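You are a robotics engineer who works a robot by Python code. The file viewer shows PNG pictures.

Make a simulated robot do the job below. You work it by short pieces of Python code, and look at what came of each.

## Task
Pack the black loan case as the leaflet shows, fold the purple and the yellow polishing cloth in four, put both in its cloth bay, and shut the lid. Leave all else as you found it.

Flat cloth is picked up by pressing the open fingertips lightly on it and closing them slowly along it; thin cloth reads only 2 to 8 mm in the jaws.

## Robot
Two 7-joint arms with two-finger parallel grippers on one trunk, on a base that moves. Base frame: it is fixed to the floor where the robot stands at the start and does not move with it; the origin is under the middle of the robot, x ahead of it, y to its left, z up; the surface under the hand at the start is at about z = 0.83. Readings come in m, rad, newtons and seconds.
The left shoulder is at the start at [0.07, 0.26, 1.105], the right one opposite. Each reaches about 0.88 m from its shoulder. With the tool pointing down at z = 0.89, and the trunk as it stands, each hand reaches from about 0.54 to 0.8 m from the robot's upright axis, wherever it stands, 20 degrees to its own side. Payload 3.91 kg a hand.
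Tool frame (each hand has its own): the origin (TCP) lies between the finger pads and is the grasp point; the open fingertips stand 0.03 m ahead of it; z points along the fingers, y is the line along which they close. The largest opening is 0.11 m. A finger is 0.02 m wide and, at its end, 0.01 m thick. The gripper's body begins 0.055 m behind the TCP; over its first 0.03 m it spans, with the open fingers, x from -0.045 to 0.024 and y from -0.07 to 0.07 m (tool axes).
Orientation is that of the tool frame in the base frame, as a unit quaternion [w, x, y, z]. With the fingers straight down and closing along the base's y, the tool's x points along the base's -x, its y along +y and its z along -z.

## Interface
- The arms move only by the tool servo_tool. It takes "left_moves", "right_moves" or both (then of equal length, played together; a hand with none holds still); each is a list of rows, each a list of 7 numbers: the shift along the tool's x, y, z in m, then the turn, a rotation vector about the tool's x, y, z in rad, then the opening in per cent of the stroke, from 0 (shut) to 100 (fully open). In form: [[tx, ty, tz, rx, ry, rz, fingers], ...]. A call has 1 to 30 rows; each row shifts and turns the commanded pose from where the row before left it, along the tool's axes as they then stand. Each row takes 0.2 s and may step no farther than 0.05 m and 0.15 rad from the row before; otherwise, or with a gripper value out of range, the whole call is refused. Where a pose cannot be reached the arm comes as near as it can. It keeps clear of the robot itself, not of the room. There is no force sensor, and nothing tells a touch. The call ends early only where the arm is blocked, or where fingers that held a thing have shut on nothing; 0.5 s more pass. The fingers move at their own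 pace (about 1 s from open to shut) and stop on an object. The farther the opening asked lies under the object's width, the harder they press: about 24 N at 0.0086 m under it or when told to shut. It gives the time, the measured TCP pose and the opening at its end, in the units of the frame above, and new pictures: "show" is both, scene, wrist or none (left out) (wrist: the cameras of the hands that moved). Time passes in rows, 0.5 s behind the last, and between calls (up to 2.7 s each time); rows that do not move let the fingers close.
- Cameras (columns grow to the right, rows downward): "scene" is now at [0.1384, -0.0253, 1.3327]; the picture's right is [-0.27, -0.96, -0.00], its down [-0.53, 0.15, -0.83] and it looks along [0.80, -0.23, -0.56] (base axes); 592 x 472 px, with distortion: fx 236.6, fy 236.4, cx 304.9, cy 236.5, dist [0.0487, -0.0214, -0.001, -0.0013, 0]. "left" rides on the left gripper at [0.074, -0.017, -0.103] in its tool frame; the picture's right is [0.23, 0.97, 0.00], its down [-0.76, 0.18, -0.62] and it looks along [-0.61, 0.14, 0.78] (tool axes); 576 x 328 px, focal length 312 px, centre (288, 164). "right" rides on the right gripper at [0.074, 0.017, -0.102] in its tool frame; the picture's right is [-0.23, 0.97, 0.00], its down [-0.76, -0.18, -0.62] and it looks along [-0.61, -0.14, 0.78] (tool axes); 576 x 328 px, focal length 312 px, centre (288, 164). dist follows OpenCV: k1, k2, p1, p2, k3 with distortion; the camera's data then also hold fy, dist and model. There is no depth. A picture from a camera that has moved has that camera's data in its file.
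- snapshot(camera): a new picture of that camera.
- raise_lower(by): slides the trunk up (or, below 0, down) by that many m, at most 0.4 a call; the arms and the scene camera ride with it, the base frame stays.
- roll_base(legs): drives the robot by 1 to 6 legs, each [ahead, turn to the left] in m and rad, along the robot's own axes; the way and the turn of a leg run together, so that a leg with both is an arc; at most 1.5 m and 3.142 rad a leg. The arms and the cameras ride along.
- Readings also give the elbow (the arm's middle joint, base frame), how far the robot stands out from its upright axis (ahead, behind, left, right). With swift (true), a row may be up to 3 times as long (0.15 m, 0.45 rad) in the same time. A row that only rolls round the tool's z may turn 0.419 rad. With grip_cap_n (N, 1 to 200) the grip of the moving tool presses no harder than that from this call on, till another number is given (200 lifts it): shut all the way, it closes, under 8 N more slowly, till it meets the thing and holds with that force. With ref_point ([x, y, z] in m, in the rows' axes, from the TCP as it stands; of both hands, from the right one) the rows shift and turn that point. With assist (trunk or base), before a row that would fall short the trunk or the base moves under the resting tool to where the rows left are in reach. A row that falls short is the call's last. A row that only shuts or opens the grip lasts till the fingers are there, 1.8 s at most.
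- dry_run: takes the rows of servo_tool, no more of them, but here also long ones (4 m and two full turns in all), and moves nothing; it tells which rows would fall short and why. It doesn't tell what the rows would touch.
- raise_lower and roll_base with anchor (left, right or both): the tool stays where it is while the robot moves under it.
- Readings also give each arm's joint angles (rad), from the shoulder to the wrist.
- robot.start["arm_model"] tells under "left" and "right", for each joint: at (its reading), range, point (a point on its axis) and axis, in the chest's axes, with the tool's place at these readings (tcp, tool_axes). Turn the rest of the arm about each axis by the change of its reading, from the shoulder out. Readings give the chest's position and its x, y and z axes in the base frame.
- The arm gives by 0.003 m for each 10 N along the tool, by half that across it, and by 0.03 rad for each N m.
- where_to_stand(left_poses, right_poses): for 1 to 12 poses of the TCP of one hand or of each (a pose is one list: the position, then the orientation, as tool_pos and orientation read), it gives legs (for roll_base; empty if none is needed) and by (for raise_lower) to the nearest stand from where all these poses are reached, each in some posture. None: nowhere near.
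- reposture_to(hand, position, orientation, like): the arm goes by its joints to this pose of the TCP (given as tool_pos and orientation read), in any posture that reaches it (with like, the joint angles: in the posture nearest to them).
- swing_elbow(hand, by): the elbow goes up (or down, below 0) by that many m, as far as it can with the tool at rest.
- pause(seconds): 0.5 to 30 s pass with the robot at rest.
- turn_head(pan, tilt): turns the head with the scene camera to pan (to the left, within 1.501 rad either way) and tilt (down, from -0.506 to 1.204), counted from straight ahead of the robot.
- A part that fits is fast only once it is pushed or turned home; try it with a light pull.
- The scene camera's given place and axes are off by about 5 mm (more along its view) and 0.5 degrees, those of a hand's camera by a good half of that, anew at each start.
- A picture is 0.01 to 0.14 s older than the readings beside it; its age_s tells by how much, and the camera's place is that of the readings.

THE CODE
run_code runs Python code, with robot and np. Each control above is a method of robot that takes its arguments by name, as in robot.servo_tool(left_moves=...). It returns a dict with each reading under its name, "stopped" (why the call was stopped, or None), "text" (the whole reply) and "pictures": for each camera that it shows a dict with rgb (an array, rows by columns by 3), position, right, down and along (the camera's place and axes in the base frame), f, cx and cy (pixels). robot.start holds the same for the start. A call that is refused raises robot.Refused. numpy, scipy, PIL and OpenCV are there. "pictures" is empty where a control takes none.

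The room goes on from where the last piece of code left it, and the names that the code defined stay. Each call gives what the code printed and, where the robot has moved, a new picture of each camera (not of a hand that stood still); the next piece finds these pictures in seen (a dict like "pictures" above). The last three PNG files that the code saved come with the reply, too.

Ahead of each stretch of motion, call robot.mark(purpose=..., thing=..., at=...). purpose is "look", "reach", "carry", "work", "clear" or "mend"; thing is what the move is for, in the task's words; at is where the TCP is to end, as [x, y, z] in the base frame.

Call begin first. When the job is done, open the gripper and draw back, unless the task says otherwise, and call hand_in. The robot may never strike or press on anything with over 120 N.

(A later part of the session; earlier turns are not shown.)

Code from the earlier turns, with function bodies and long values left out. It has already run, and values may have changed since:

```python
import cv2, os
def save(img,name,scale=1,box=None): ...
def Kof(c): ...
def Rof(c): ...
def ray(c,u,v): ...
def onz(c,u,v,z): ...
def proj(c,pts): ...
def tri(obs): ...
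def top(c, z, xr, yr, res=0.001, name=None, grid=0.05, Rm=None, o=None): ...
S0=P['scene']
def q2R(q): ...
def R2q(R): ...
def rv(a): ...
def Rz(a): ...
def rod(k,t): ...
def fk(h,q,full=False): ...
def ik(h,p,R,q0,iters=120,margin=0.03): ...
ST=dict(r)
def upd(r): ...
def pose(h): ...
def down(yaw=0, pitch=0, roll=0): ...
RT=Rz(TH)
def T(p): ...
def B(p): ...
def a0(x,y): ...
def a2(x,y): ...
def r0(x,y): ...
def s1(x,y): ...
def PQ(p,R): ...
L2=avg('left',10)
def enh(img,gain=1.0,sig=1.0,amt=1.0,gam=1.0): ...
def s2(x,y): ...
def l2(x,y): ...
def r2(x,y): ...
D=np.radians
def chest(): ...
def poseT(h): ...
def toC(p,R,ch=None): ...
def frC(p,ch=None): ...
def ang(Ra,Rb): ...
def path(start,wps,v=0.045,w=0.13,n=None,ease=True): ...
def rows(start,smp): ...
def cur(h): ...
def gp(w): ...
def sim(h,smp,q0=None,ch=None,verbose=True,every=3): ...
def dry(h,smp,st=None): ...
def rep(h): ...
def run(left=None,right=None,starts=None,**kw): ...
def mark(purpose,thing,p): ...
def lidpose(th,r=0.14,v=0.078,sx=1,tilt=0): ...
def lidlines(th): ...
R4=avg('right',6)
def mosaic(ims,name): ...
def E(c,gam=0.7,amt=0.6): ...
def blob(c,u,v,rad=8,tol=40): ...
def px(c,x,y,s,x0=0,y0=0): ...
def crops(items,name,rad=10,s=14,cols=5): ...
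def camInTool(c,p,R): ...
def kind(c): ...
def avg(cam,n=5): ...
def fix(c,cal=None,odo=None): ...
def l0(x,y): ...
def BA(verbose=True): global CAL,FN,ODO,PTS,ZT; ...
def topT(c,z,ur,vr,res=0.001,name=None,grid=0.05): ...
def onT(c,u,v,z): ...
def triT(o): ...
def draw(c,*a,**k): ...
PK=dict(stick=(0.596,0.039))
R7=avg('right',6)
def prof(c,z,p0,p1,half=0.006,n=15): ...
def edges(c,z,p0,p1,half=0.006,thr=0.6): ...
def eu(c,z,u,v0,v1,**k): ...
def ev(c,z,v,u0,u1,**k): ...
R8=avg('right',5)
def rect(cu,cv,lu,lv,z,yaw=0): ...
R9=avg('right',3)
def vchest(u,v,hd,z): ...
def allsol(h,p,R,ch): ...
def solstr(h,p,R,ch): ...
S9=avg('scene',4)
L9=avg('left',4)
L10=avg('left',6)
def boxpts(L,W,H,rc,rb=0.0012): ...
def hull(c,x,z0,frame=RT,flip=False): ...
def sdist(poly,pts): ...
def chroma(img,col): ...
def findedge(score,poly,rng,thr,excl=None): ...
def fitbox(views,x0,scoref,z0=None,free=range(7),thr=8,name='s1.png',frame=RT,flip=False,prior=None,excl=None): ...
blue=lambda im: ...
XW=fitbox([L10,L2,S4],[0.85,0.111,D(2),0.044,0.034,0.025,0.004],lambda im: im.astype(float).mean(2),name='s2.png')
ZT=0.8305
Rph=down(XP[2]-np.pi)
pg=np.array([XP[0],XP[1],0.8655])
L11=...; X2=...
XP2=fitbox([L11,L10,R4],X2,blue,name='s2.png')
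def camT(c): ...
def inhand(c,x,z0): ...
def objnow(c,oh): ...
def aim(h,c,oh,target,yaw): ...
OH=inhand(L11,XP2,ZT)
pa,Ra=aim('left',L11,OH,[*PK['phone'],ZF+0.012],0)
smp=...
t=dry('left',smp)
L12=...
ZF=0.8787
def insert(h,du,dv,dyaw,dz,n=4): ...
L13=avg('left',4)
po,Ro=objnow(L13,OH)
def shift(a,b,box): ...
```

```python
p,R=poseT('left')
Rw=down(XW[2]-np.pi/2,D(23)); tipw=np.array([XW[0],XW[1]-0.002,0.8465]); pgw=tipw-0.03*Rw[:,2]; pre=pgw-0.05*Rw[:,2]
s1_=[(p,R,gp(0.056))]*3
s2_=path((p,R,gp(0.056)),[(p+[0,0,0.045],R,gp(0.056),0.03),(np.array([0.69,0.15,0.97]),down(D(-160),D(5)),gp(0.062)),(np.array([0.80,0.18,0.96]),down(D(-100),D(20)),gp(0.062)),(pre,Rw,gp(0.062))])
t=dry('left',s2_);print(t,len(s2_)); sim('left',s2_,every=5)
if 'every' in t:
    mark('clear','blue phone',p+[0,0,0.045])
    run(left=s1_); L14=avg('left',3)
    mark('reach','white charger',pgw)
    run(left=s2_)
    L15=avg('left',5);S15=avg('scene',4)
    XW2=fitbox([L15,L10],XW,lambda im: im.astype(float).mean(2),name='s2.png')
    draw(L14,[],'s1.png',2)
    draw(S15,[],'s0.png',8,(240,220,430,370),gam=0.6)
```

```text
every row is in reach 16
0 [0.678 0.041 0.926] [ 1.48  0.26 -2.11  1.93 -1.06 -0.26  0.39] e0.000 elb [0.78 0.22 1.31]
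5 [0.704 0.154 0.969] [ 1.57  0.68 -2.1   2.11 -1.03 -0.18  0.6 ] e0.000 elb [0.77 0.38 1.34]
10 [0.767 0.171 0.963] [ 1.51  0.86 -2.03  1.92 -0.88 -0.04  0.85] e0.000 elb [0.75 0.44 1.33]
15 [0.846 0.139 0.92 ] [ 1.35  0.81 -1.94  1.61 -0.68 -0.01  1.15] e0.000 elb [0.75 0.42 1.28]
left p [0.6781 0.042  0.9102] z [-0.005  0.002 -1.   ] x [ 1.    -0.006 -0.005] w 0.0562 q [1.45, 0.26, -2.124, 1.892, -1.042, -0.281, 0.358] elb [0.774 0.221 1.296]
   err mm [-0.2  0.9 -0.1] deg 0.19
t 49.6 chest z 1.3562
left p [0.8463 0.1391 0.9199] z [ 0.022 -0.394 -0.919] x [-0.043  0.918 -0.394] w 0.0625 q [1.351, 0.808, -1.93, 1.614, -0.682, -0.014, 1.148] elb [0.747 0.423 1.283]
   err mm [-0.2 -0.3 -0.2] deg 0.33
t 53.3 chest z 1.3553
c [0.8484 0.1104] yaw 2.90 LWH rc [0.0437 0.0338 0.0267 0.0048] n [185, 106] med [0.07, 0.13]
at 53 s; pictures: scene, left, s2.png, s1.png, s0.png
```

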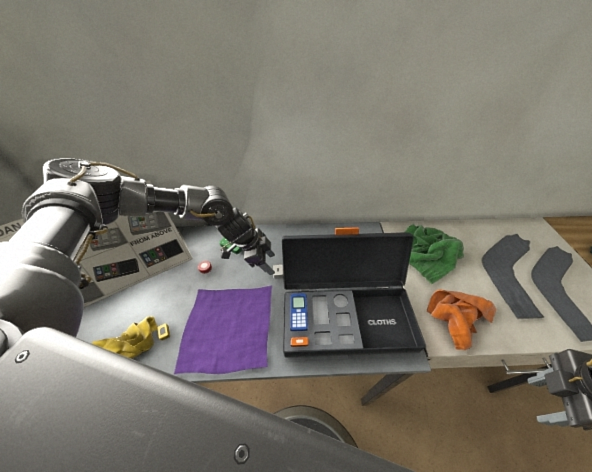

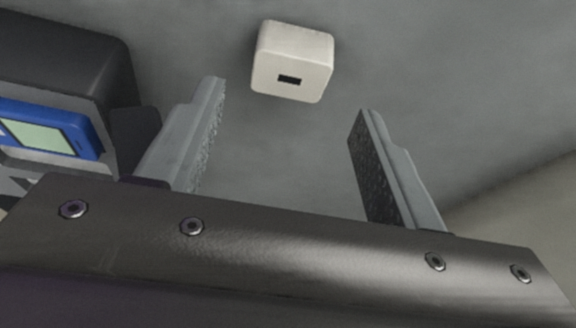

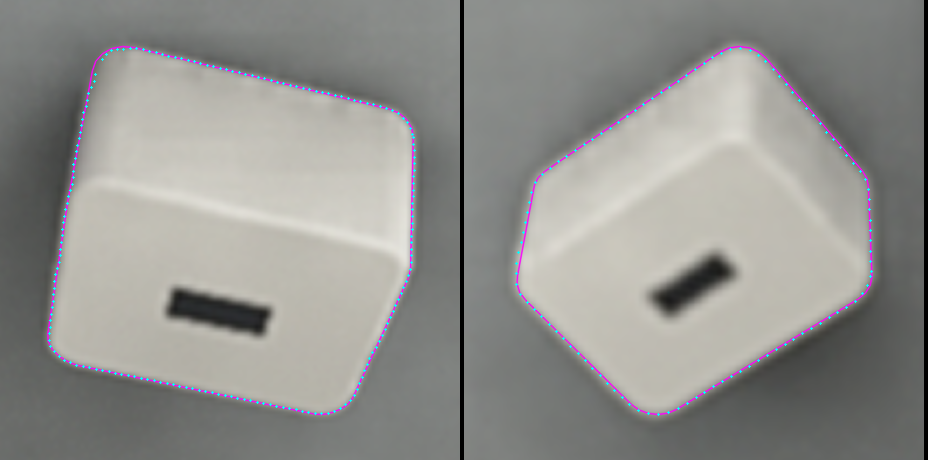

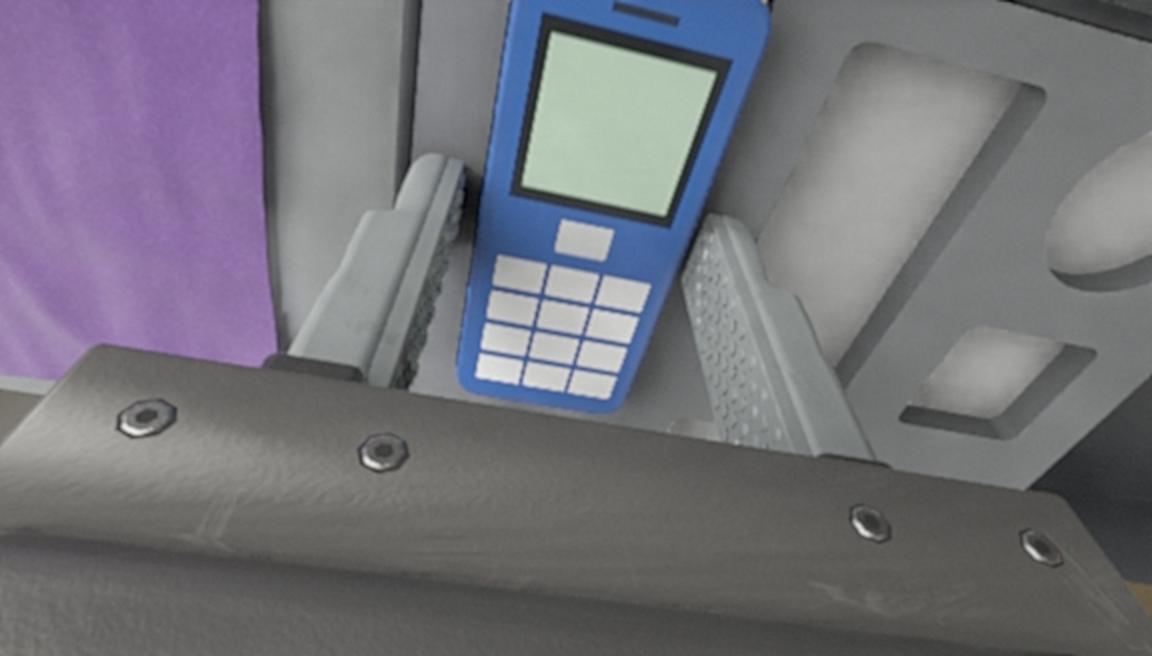

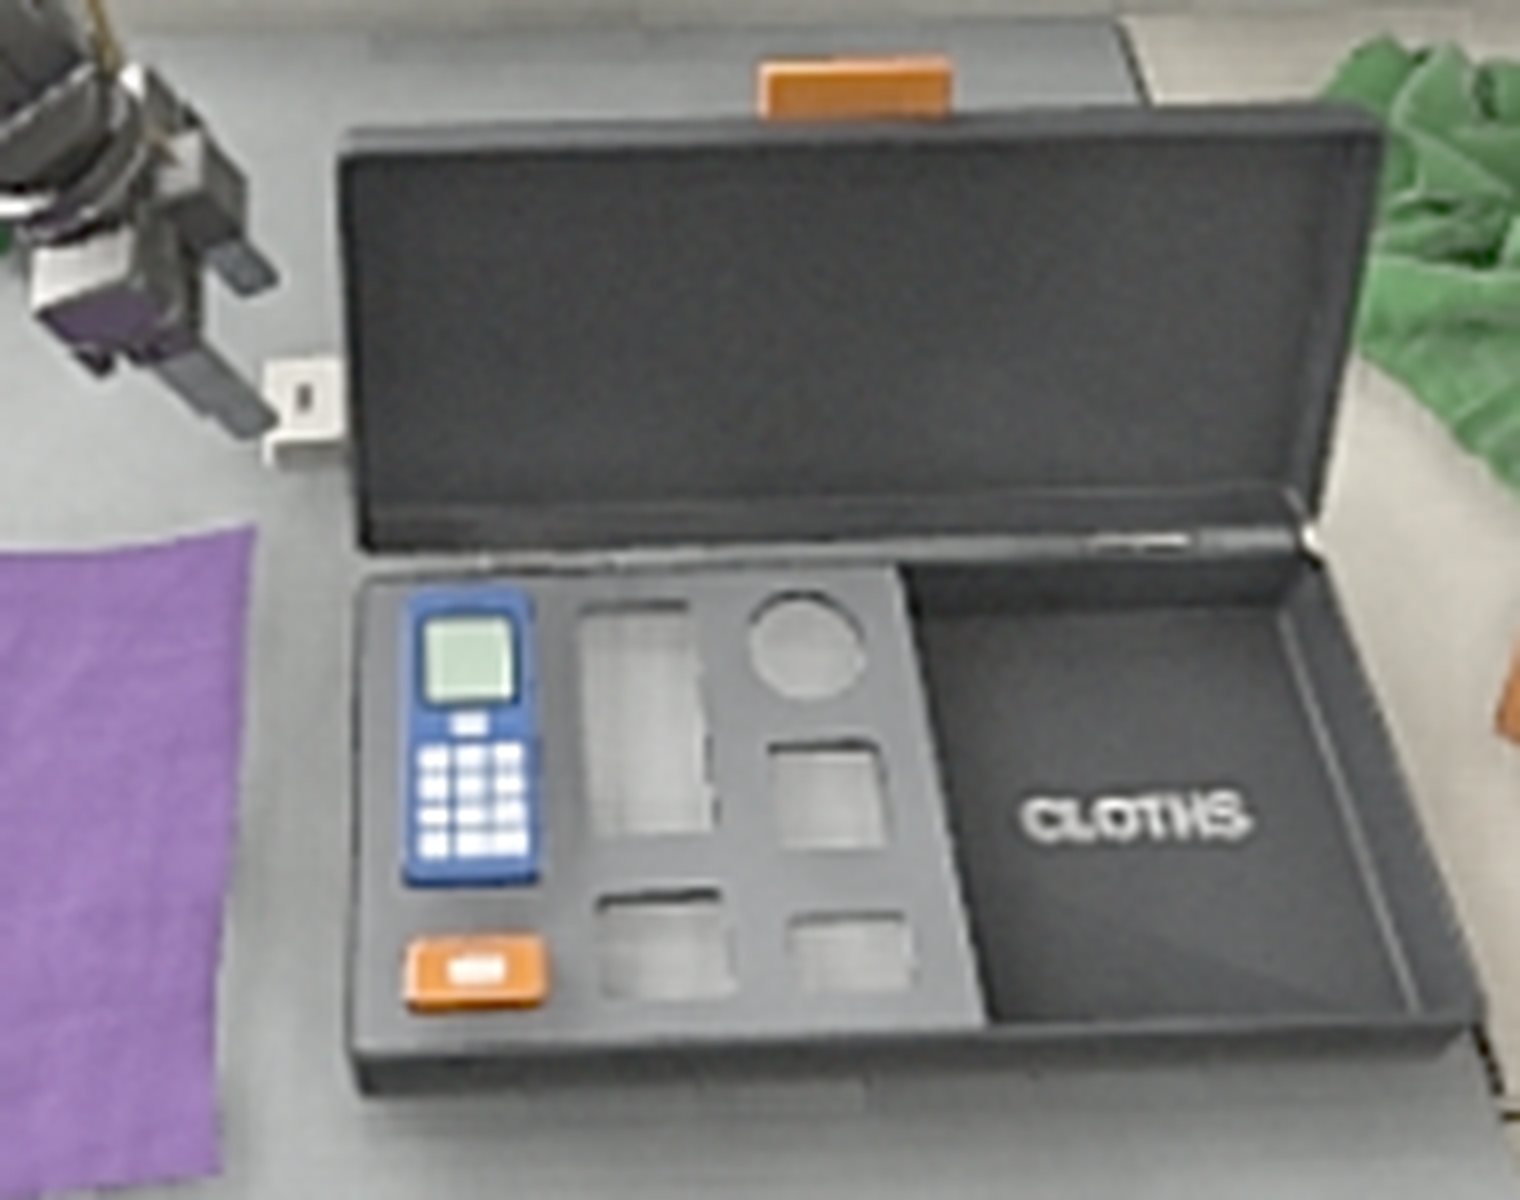

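```python
print('phone screen',triT([blob(*px(L14,620,125,2),60,40),blob(L15,42,138,40,40)]))
Rw=down(XW2[2]-np.pi/2,D(23)); tipw=np.array([XW2[0],XW2[1]-0.002,0.8475]); pgw=tipw-0.03*Rw[:,2]
smp=path(cur('left'),[(pgw,Rw,gp(0.058),0.025)]); smp+=[(pgw,Rw,gp(0.058)),(pgw,Rw,0)]
run(left=smp,grip_cap_n=16)
L16=avg('left',5)
grey=lambda im: im.astype(float).mean(2)
XW3=fitbox([L16],XW2,grey,free=[0,1,2],name='s2.png')
OH=inhand(L16,XW3,ZT)
PK['charger']=(0.5995,-0.0250)
pa,Ra=aim('left',L16,OH,[*PK['charger'],ZF+0.022],np.pi/2*-1+D(-0.3)); print(pa,Ra[:,0],Ra[:,2])
smp=path(cur('left'),[(pgw+[0,0.015,0.04],Rw,0,0.03),(np.array([0.78,0.175,0.96]),down(D(-110),D(23)),0),(np.array([0.66,0.13,0.975]),down(D(-145),D(23)),0),(np.array([pa[0],pa[1]+0.01,0.965]),Ra,0),(pa,Ra,0,0.025)])
t=dry('left',smp);print(t,len(smp));sim('left',smp,every=5);
```

```text
phone screen (array([0.7061, 0.0423, 0.8899]), [array([-1.6,  2.3]), array([2.1, 0.3])])
left p [0.8478 0.1198 0.8746] z [ 0.023 -0.388 -0.921] x [-0.047  0.92  -0.389] w 0.0433 q [1.271, 0.714, -1.957, 1.487, -0.607, -0.016, 1.126] elb [0.751 0.393 1.255]
   err mm [ 0.  -0.3 -0.5] deg 0.24
t 55.5 chest z 1.3563
c [0.8485 0.1102] yaw 3.14 LWH rc [0.0437 0.0338 0.0267 0.0048] n [190] med [0.26]
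[ 0.6092 -0.0249  0.9448] [ 0.9214 -0.0084 -0.3885] [-0.3885  0.0001 -0.9214]
every row is in reach 16
0 [0.848 0.126 0.89 ] [ 1.3   0.74 -1.95  1.53 -0.63 -0.01  1.14] e0.000 elb [0.75 0.4  1.27]
5 [0.755 0.166 0.963] [ 1.49  0.9  -2.03  1.91 -0.8   0.06  0.81] e0.000 elb [0.74 0.45 1.32]
10 [0.647 0.092 0.972] [ 1.51  0.6  -2.05  2.07 -0.9   0.05  0.62] e0.000 elb [0.78 0.35 1.32]
15 [ 0.609 -0.025  0.945] [ 1.47  0.15 -2.05  1.76 -0.95  0.18  0.36] e0.000 elb [0.77 0.18 1.3 ]
at 56 s; pictures: scene, left, s2.png
```

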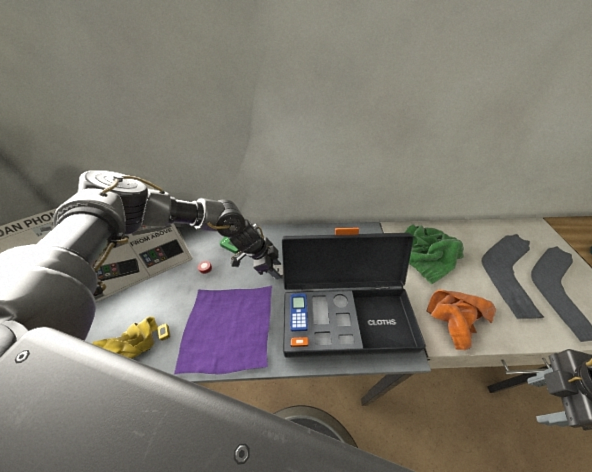

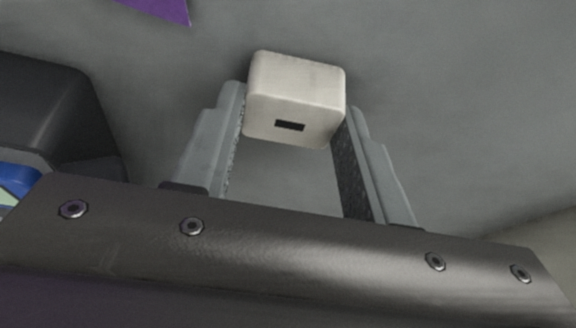

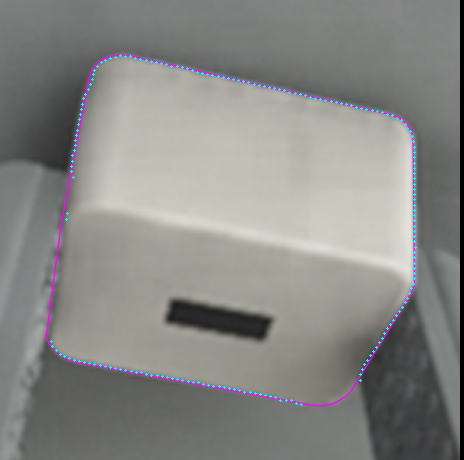

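```python
mark('carry','white charger',pa-[0,0,0.034])
run(left=smp)
L17=avg('left',6)
po,Ro=objnow(L17,OH); print(po,Ro[:,0],Ro[:,2],shift(L16,L17,(255,60,335,140)))
draw(L17,[rect(*PK['charger'],0.036,0.046,ZF)],'s1.png',2.5)
mosaic([topT(E(c),ZF,(0.55,0.70),(-0.13,0.08),0.0003,None,0.01) for c in (L17,R8)],'t0.png')
c=L17;z=ZF
print('L',ev(c,z,-0.002,0.60,0.614,half=0.004,thr=0.3),'R',ev(c,z,-0.048,0.60,0.614,half=0.004,thr=0.3),'far',eu(c,z,0.618,-0.04,-0.01,half=0.004,thr=0.3))
for c in (R7,R8): print('L',ev(c,z,-0.002,0.59,0.61,half=0.004),'far',eu(c,z,0.618,-0.012,-0.007,half=0.004),'near',eu(c,z,0.582,-0.008,-0.006,half=0.004))
```

```text
left p [ 0.6088 -0.0242  0.9457] z [-0.394 -0.002 -0.919] x [ 0.919 -0.006 -0.394] w 0.0433 q [1.477, 0.15, -2.051, 1.768, -0.953, 0.192, 0.367] elb [0.766 0.178 1.305]
   err mm [-0.4  0.7  0.9] deg 0.40
t 59.2 chest z 1.3549
[ 0.6003 -0.0241  0.9016] [-0.0037 -1.     -0.0005] [ 0.0078 -0.0005  1.    ] (0.906, array([[ 1.   ,  0.012,  0.183],
       [-0.012,  1.   ,  0.621]], dtype=float32))
L [(-0.0047, -0.4), (-0.0026, -0.3), (-0.0012, 4.6)] R [(-0.0475, -1.2), (-0.0444, 1.1)] far [(0.6181, 0.4)]
L [(-0.0034, -1.6), (-0.0012, 7.3)] far [(0.6184, 8.3), (0.6153, -1.0)] near []
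L [(-0.0053, -0.6), (-0.0037, -1.5), (-0.0012, 7.0)] far [(0.6183, 8.6), (0.6147, -1.7)] near [(0.5826, -6.1), (0.5786, 1.1)]
at 59 s; pictures: scene, left, s1.png, t0.png
```

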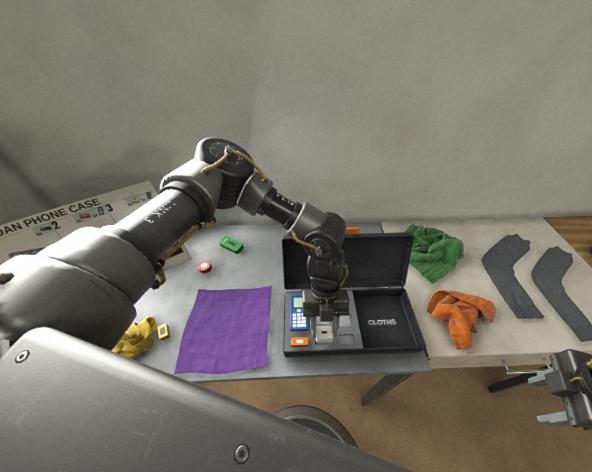

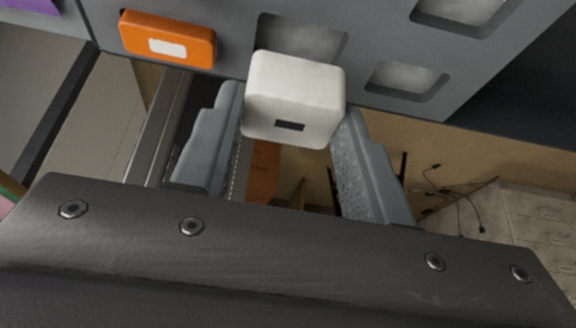

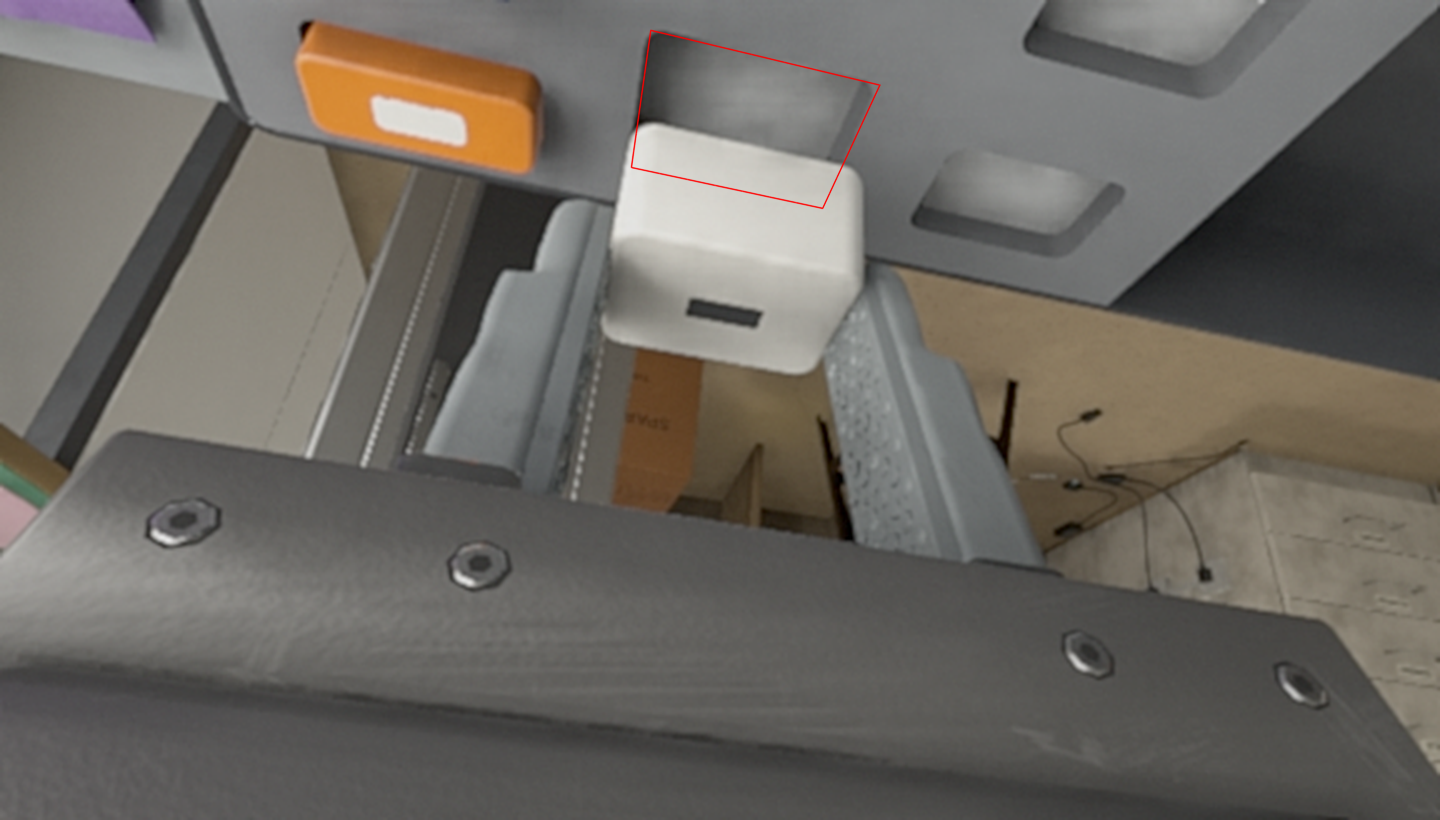

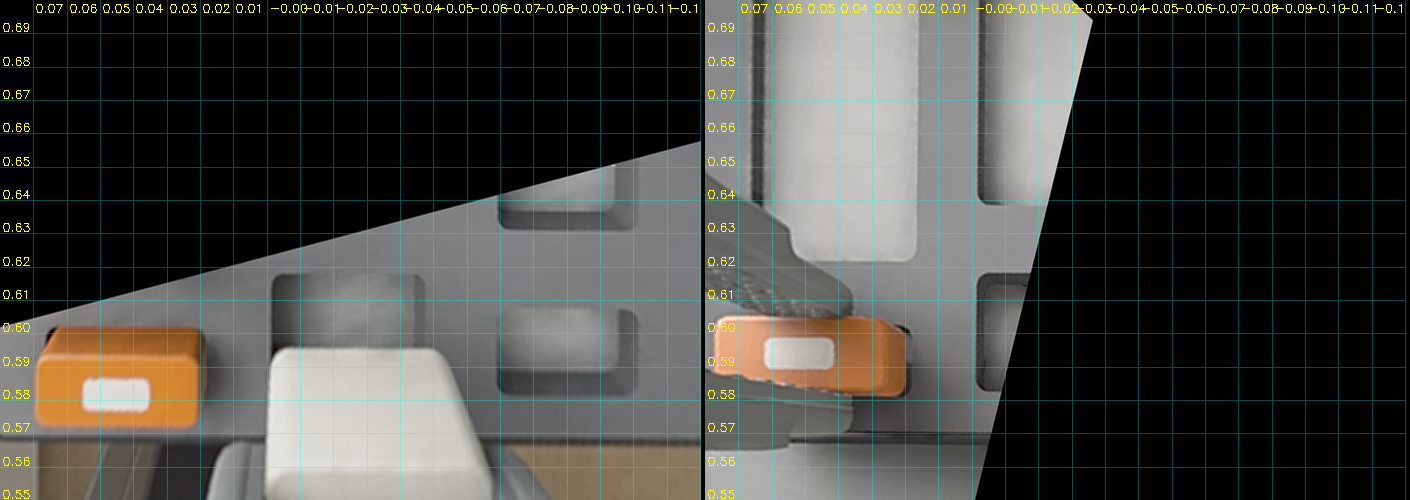

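```python
def insert(h,du,dv,dyaw,dz,slow=0.013):
    p,R=poseT(h); Q=Rz(dyaw)@R; d=np.array([du,dv,0]); zs=[]
    if -dz>slow+0.004: zs+=list(np.linspace(0,dz+slow,int(np.ceil(-(dz+slow)/0.012))+1)[1:]); zs+=list(np.linspace(dz+slow,dz,4)[1:])
    else: zs+=list(np.linspace(0,dz,4)[1:])
    return run(**{h:[(p+d+[0,0,z],Q,0) for z in zs+[dz]]})
insert('left',-0.0001,-0.0004,0,-0.0338,slow=0.015)
L18=avg('left',4)
po,Ro=objnow(L18,OH); print(po,Ro[:,0],Ro[:,2],shift(L17,L18,(265,105,315,140)))
draw(L18,[],'s1.png',4,(150,0,450,200))
XG=fitbox([L9,L2],[0.981,0.293,D(58),0.09,0.044,0.019,0.006],lambda im: chroma(im,(40,150,60)),name='s2.png')
```

```text
left p [ 0.6094 -0.0249  0.9125] z [-0.396 -0.001 -0.918] x [ 0.918 -0.005 -0.396] w 0.0433 q [1.414, 0.133, -2.084, 1.689, -0.932, 0.171, 0.307] elb [0.76  0.174 1.28 ]
   err mm [ 0.7 -0.4  0.6] deg 0.16
t 60.5 chest z 1.3549
[ 0.6009 -0.0249  0.8685] [-0.0036 -1.     -0.001 ] [ 0.0082 -0.001   1.    ] (0.992, array([[ 1.   , -0.002, -0.156],
       [ 0.002,  1.   , -0.074]], dtype=float32))
c [0.9825 0.2964] yaw 57.80 LWH rc [0.0897 0.0434 0.0216 0.0087] n [191, 83] med [0.08, 0.4]
at 61 s; pictures: scene, left, s1.png, s2.png
```

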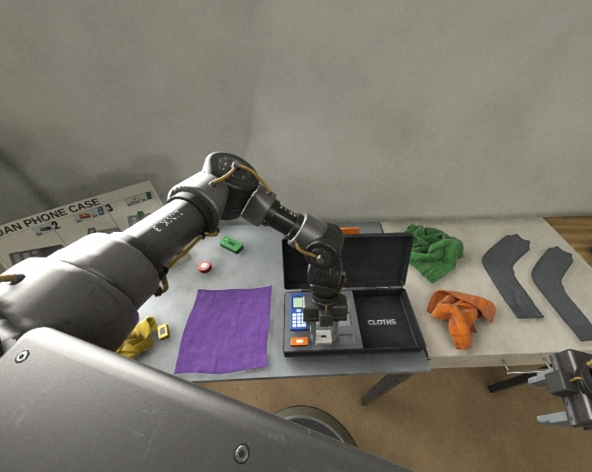

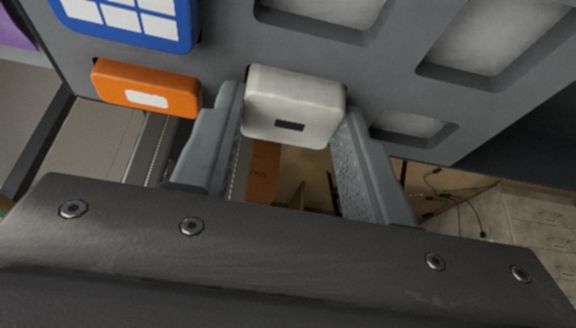

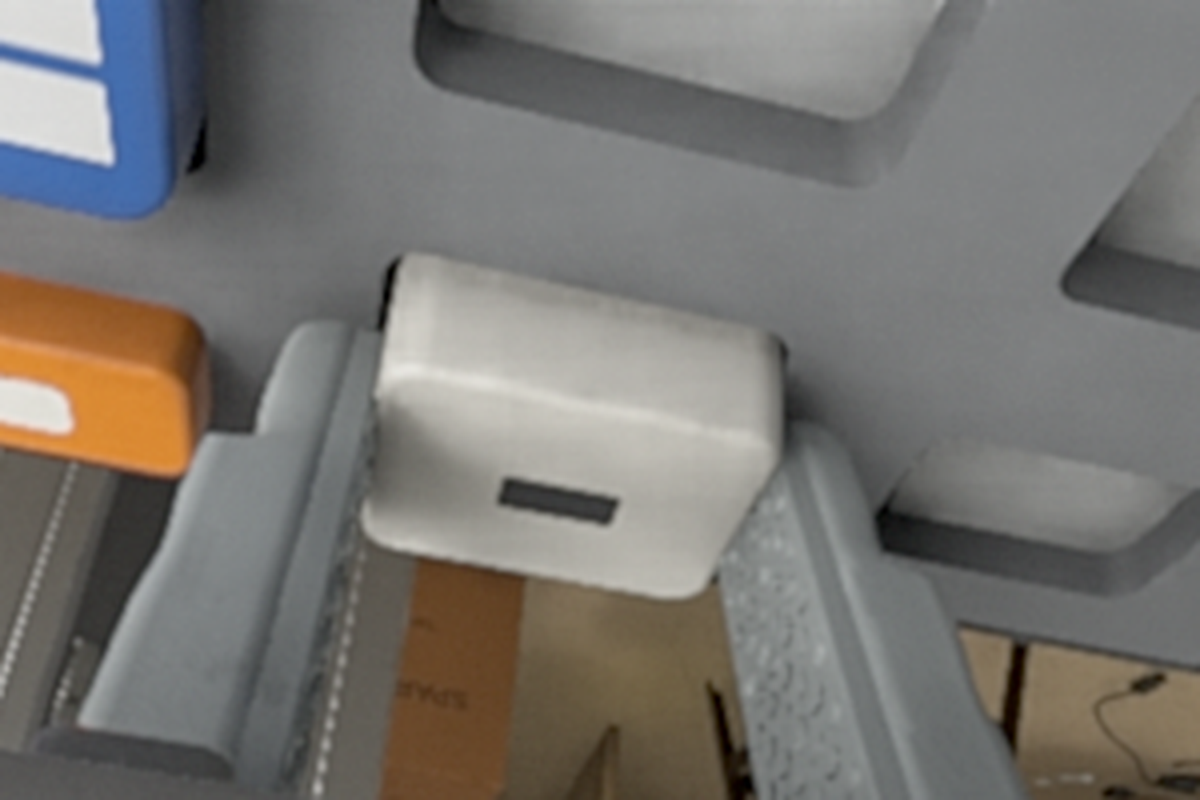

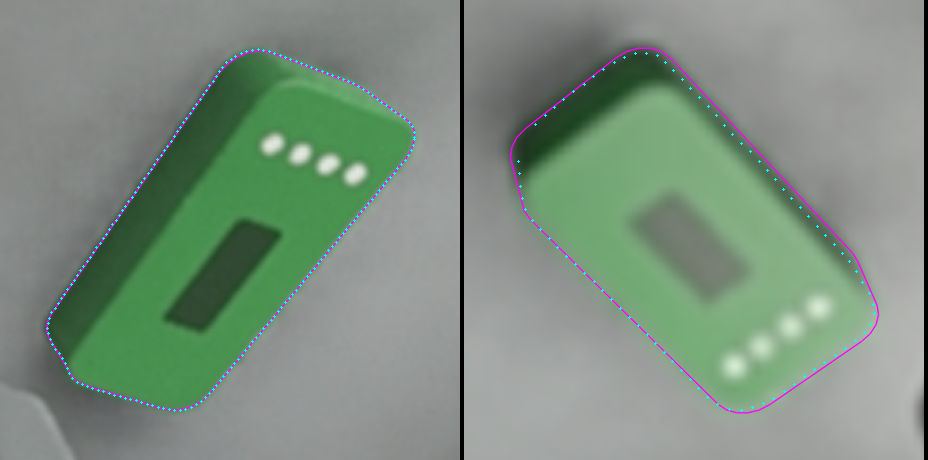

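```python
p,R=poseT('left')
Rg=down(XG[2]-np.pi); pg=np.array([XG[0],XG[1],0.8715]); pre=pg+[0,0,0.05]
s1_=[(p,R,gp(0.050))]*3
s2_=path((p,R,gp(0.05)),[(p+[0.008,0,0.045],R,gp(0.05),0.03),(np.array([0.66,0.16,0.975]),down(D(-160),D(15)),gp(0.062)),(np.array([0.93,0.28,0.965]),Rg,gp(0.064)),(pre,Rg,gp(0.064))])
t=dry('left',s2_);print(t,len(s2_))
if 'every' in t:
    mark('clear','white charger',p+[0,0,0.045])
    run(left=s1_); L19=avg('left',3)
    mark('reach','green power bank',pg)
    run(left=s2_)
    L20=avg('left',5);S20=avg('scene',4)
    green=lambda im: chroma(im,(40,150,60))
    XG2=fitbox([L20,L9],XG,green,name='s2.png')
    draw(L19,[],'s1.png',3,(150,0,450,200))
    draw(S20,[],'s0.png',8,(270,270,430,370),gam=0.6)
```

```text
every row is in reach 15
left p [ 0.6094 -0.0251  0.9123] z [-0.395  0.002 -0.919] x [ 0.919 -0.007 -0.395] w 0.0503 q [1.412, 0.131, -2.084, 1.688, -0.932, 0.171, 0.307] elb [0.761 0.173 1.28 ]
   err mm [-0.  -0.1 -0.2] deg 0.20
t 61.5 chest z 1.3549
left p [0.983  0.2958 0.9223] z [ 0.006 -0.005 -1.   ] x [ 0.536  0.844 -0.001] w 0.0644 q [1.45, 0.595, -2.197, 0.838, -0.949, 0.361, 0.175] elb [0.772 0.348 1.299]
   err mm [ 0.5 -0.7  0.8] deg 0.49
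t 65.0 chest z 1.356
c [0.9821 0.2971] yaw 57.60 LWH rc [0.0891 0.0433 0.0223 0.0082] n [223, 192] med [0.1, 0.14]
at 65 s; pictures: scene, left, s2.png, s1.png, s0.png
```

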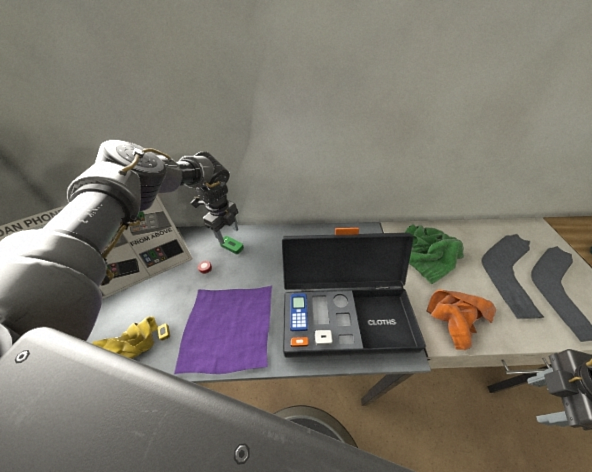

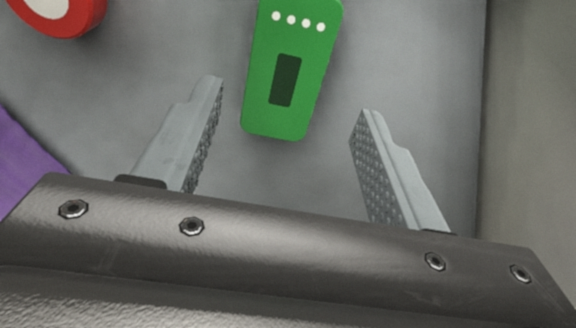

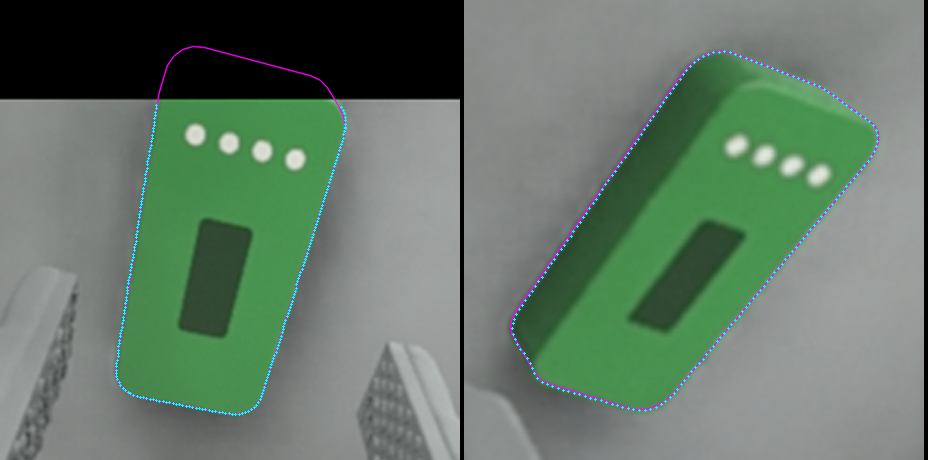

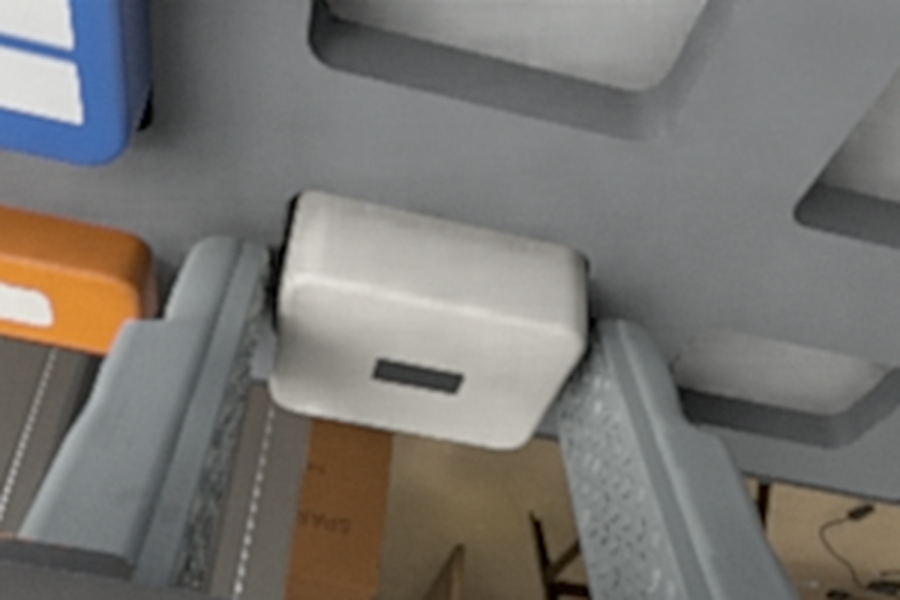

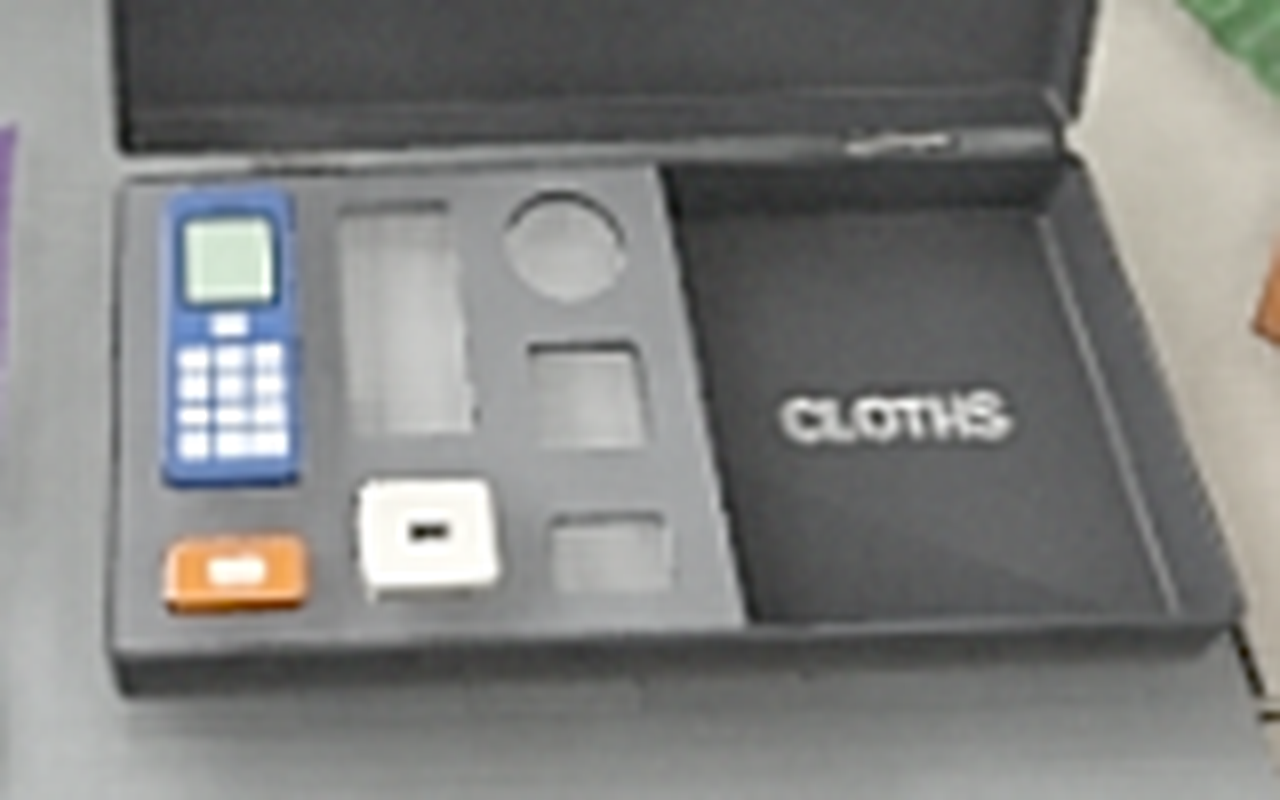

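```python
Rg=down(XG2[2]-np.pi); pg=np.array([XG2[0],XG2[1],0.872])
smp=path(cur('left'),[(pg,Rg,gp(0.058),0.025)]); smp+=[(pg,Rg,gp(0.058)),(pg,Rg,0)]
run(left=smp,grip_cap_n=22)
L21=avg('left',5)
XG3=fitbox([L21],XG2,green,free=[0,1,2],name='s2.png')
OH=inhand(L21,XG3,ZT)
PK['green']=(0.6845,-0.0253)
pa,Ra=aim('left',L21,OH,[*PK['green'],ZF+0.018],D(-0.3)); print(pa,Ra[:,0],Ra[:,2])
smp=path(cur('left'),[(pg+[0,0,0.04],Rg,0,0.03),(np.array([0.90,0.26,0.96]),down(D(-140)),0),(np.array([0.75,0.20,0.97]),down(D(-168)),0),(np.array([0.685,0.14,0.97]),Ra,0),(np.array([pa[0],pa[1]+0.01,0.965]),Ra,0),(pa,Ra,0,0.022)])
t=dry('left',smp);print(t,len(smp))
if 'every' in t and abs(ST['left_grip_width']-0.0435)<0.002:
    mark('carry','green power bank',pa-[0,0,0.028])
    run(left=smp)
    L22=avg('left',6)
    po,Ro=objnow(L22,OH); print(po,Ro[:,0],Ro[:,2],shift(L21,L22,(270,20,320,150)))
    draw(L22,[rect(*PK['green'],0.092,0.046,ZF)],'s1.png',2.5)
    mosaic([topT(E(L22),po[2]+XG2[5],(0.62,0.75),(-0.06,0.01),0.0002,None,0.01),topT(E(L22,0.6),ZF,(0.62,0.75),(-0.14,0.09),0.0002,None,0.01)],'t0.png')
    c=L22;z=ZF
    print('    pink',ev(c,z,-0.069,0.645,0.665,half=0.004,thr=0.3),ev(c,z,-0.111,0.64,0.665,half=0.004,thr=0.3),eu(c,z,0.671,-0.10,-0.075,half=0.004,thr=0.3),eu(c,z,0.631,-0.10,-0.085,half=0.004,thr=0.3))
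```

```text
left p [0.9821 0.2968 0.8709] z [-0.006  0.002 -1.   ] x [ 0.536  0.844 -0.001] w 0.0433 q [1.319, 0.499, -2.234, 0.62, -0.88, 0.45, 0.143] elb [0.766 0.317 1.252]
   err mm [ 0.  -0.3 -1.1] deg 0.36
t 67.4 chest z 1.3559
c [0.9829 0.2974] yaw 57.63 LWH rc [0.0891 0.0433 0.0223 0.0082] n [333] med [0.19]
[ 0.6836 -0.0249  0.9371] [ 1.     -0.0054 -0.001 ] [-0.001   0.0062 -1.    ]
every row is in reach 16
left p [ 0.6838 -0.0245  0.9368] z [ 0.004  0.006 -1.   ] x [1.    0.001 0.004] w 0.0433 q [1.468, 0.127, -2.014, 1.756, -1.143, -0.183, 0.389] elb [0.763 0.169 1.305]
   err mm [ 0.2  0.4 -0.3] deg 0.47
t 71.1 chest z 1.3565
[ 0.6856 -0.0245  0.8964] [1.     0.0002 0.0045] [-0.0045  0.0022  1.    ] (0.968, array([[ 1.   , -0.003,  0.045],
       [ 0.003,  1.   ,  0.038]], dtype=float32))
    pink [(-0.0704, -0.5), (-0.0674, 0.6), (-0.0658, -0.5)] [(-0.1113, -2.1)] [(0.6709, -0.5)] []
at 71 s; pictures: scene, left, s2.png, s1.png, t0.png
```

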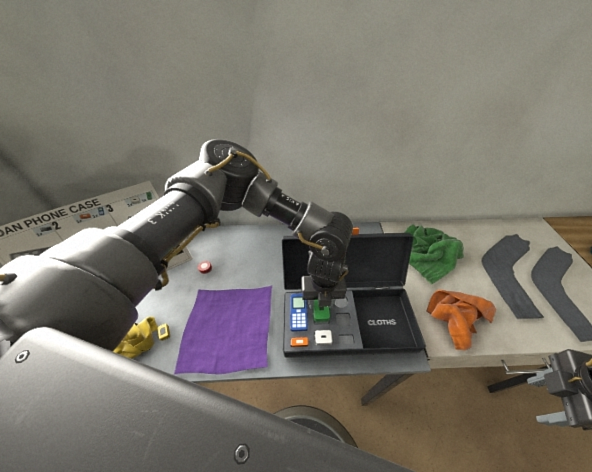

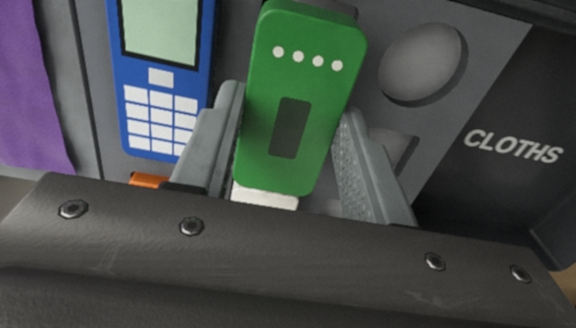

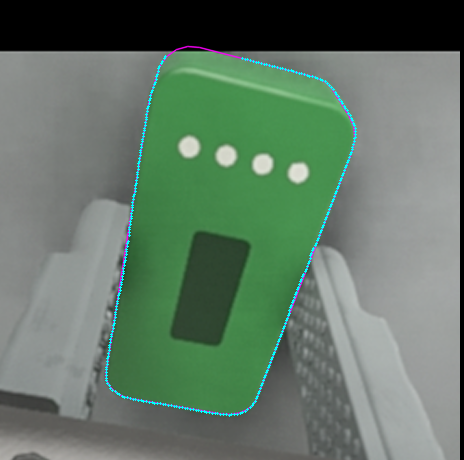

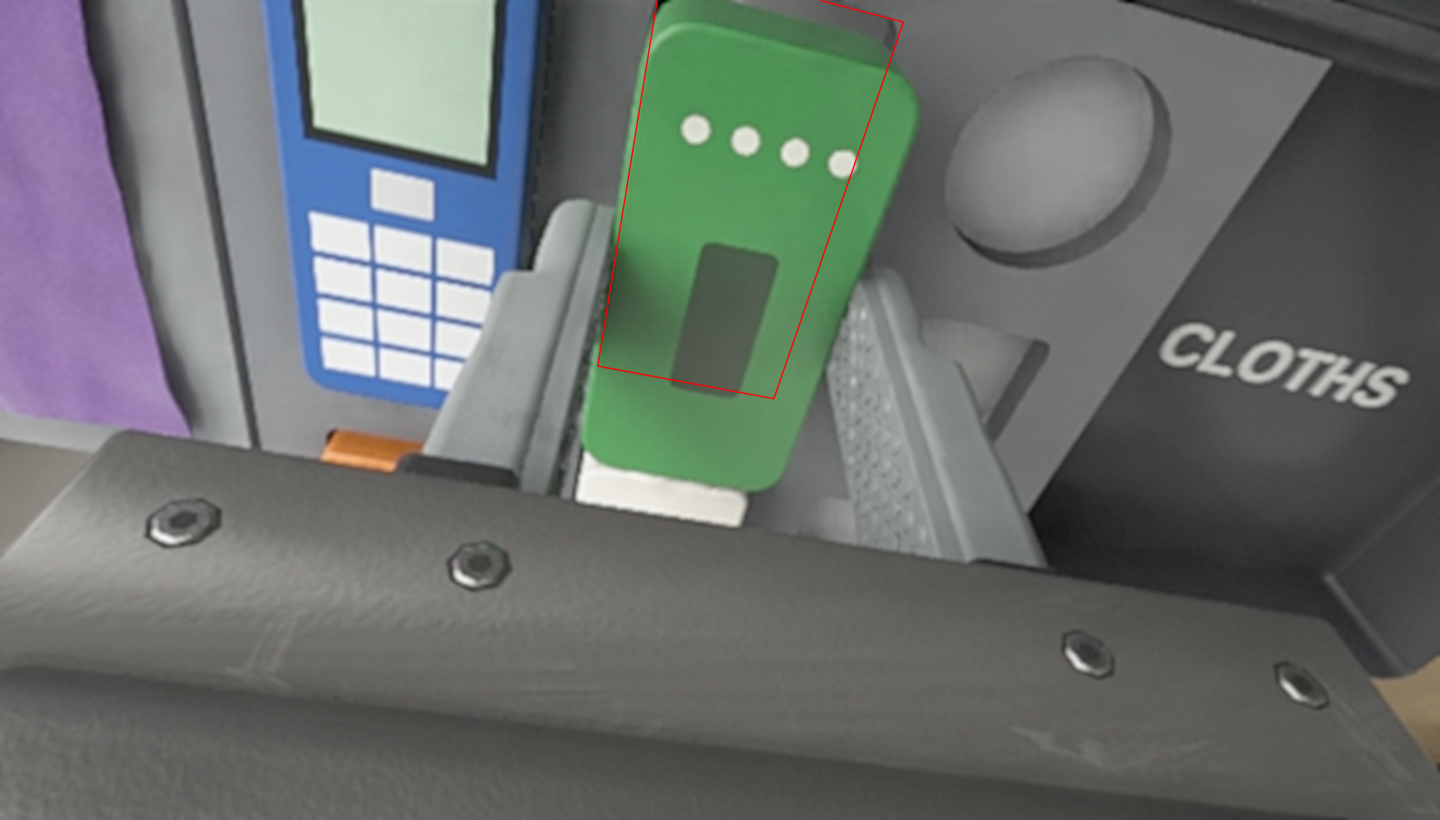

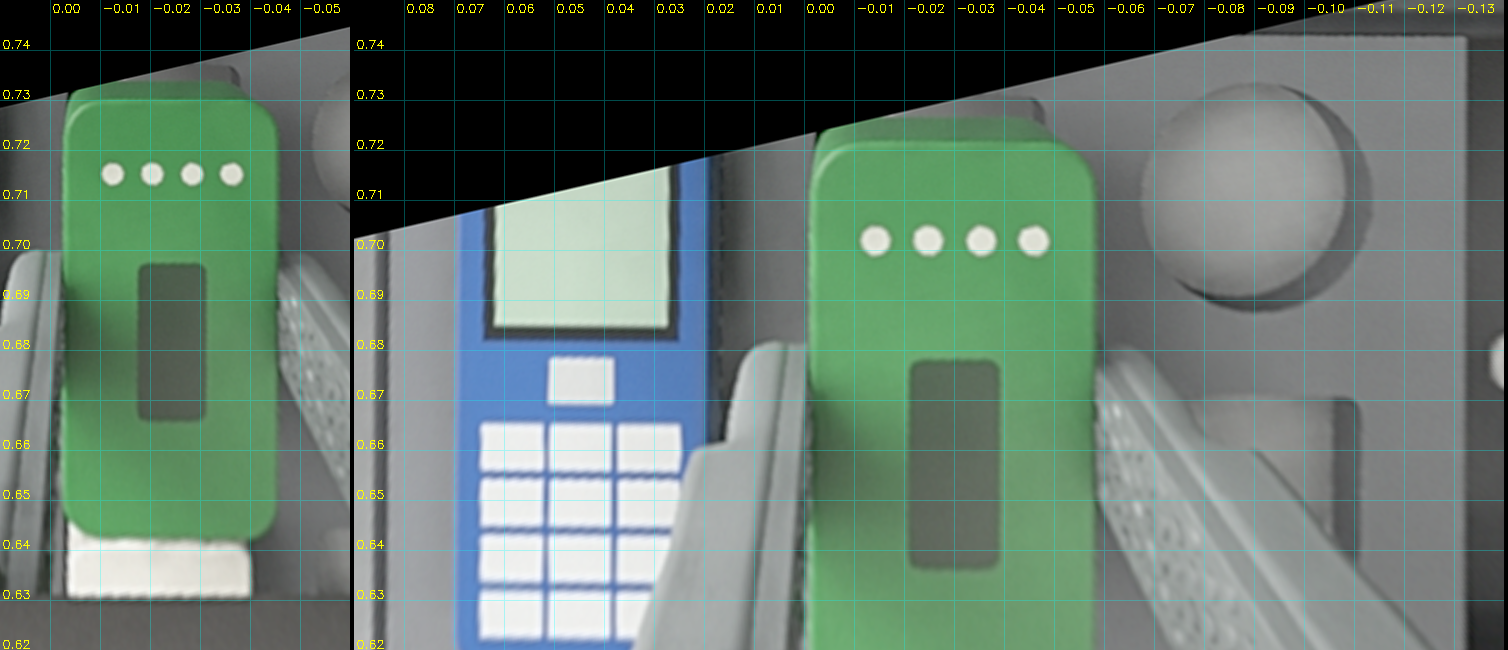

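```python
insert('left',-0.0009,-0.0005,D(-0.3),-0.027,slow=0.013)
L23=avg('left',4)
po,Ro=objnow(L23,OH); print(po,Ro[:,0],Ro[:,2],shift(L22,L23,(270,20,320,150)))
draw(L23,[],'s1.png',2.5)
yellow=lambda im: chroma(im,(220,190,30))
XY=fitbox([L9],[0.6553,0.4407,D(25),0.04,0.024,0.017,0.004],yellow,name='s2.png')
mosaic([topT(E(c),0.845,(0.52,0.76),(0.38,0.84),0.0006,None,0.02) for c in (S9,S0)],'t0.png')
```

```text
left p [ 0.6833 -0.0253  0.9111] z [ 0.004  0.006 -1.   ] x [ 1.    -0.009  0.004] w 0.0433 q [1.419, 0.115, -2.039, 1.696, -1.114, -0.211, 0.337] elb [0.759 0.166 1.285]
   err mm [ 0.4 -0.3  1.3] deg 0.28
t 72.4 chest z 1.3565
[ 0.6852 -0.0252  0.8707] [ 1.     -0.0089  0.0044] [-0.0044  0.002   1.    ] (0.995, array([[ 1.   ,  0.   , -0.053],
       [-0.   ,  1.   , -0.191]], dtype=float32))
c [0.6553 0.4417] yaw 25.50 LWH rc [0.0406 0.0219 0.017  0.0032] n [100] med [0.11]
at 72 s; pictures: scene, left, s1.png, s2.png, t0.png
```

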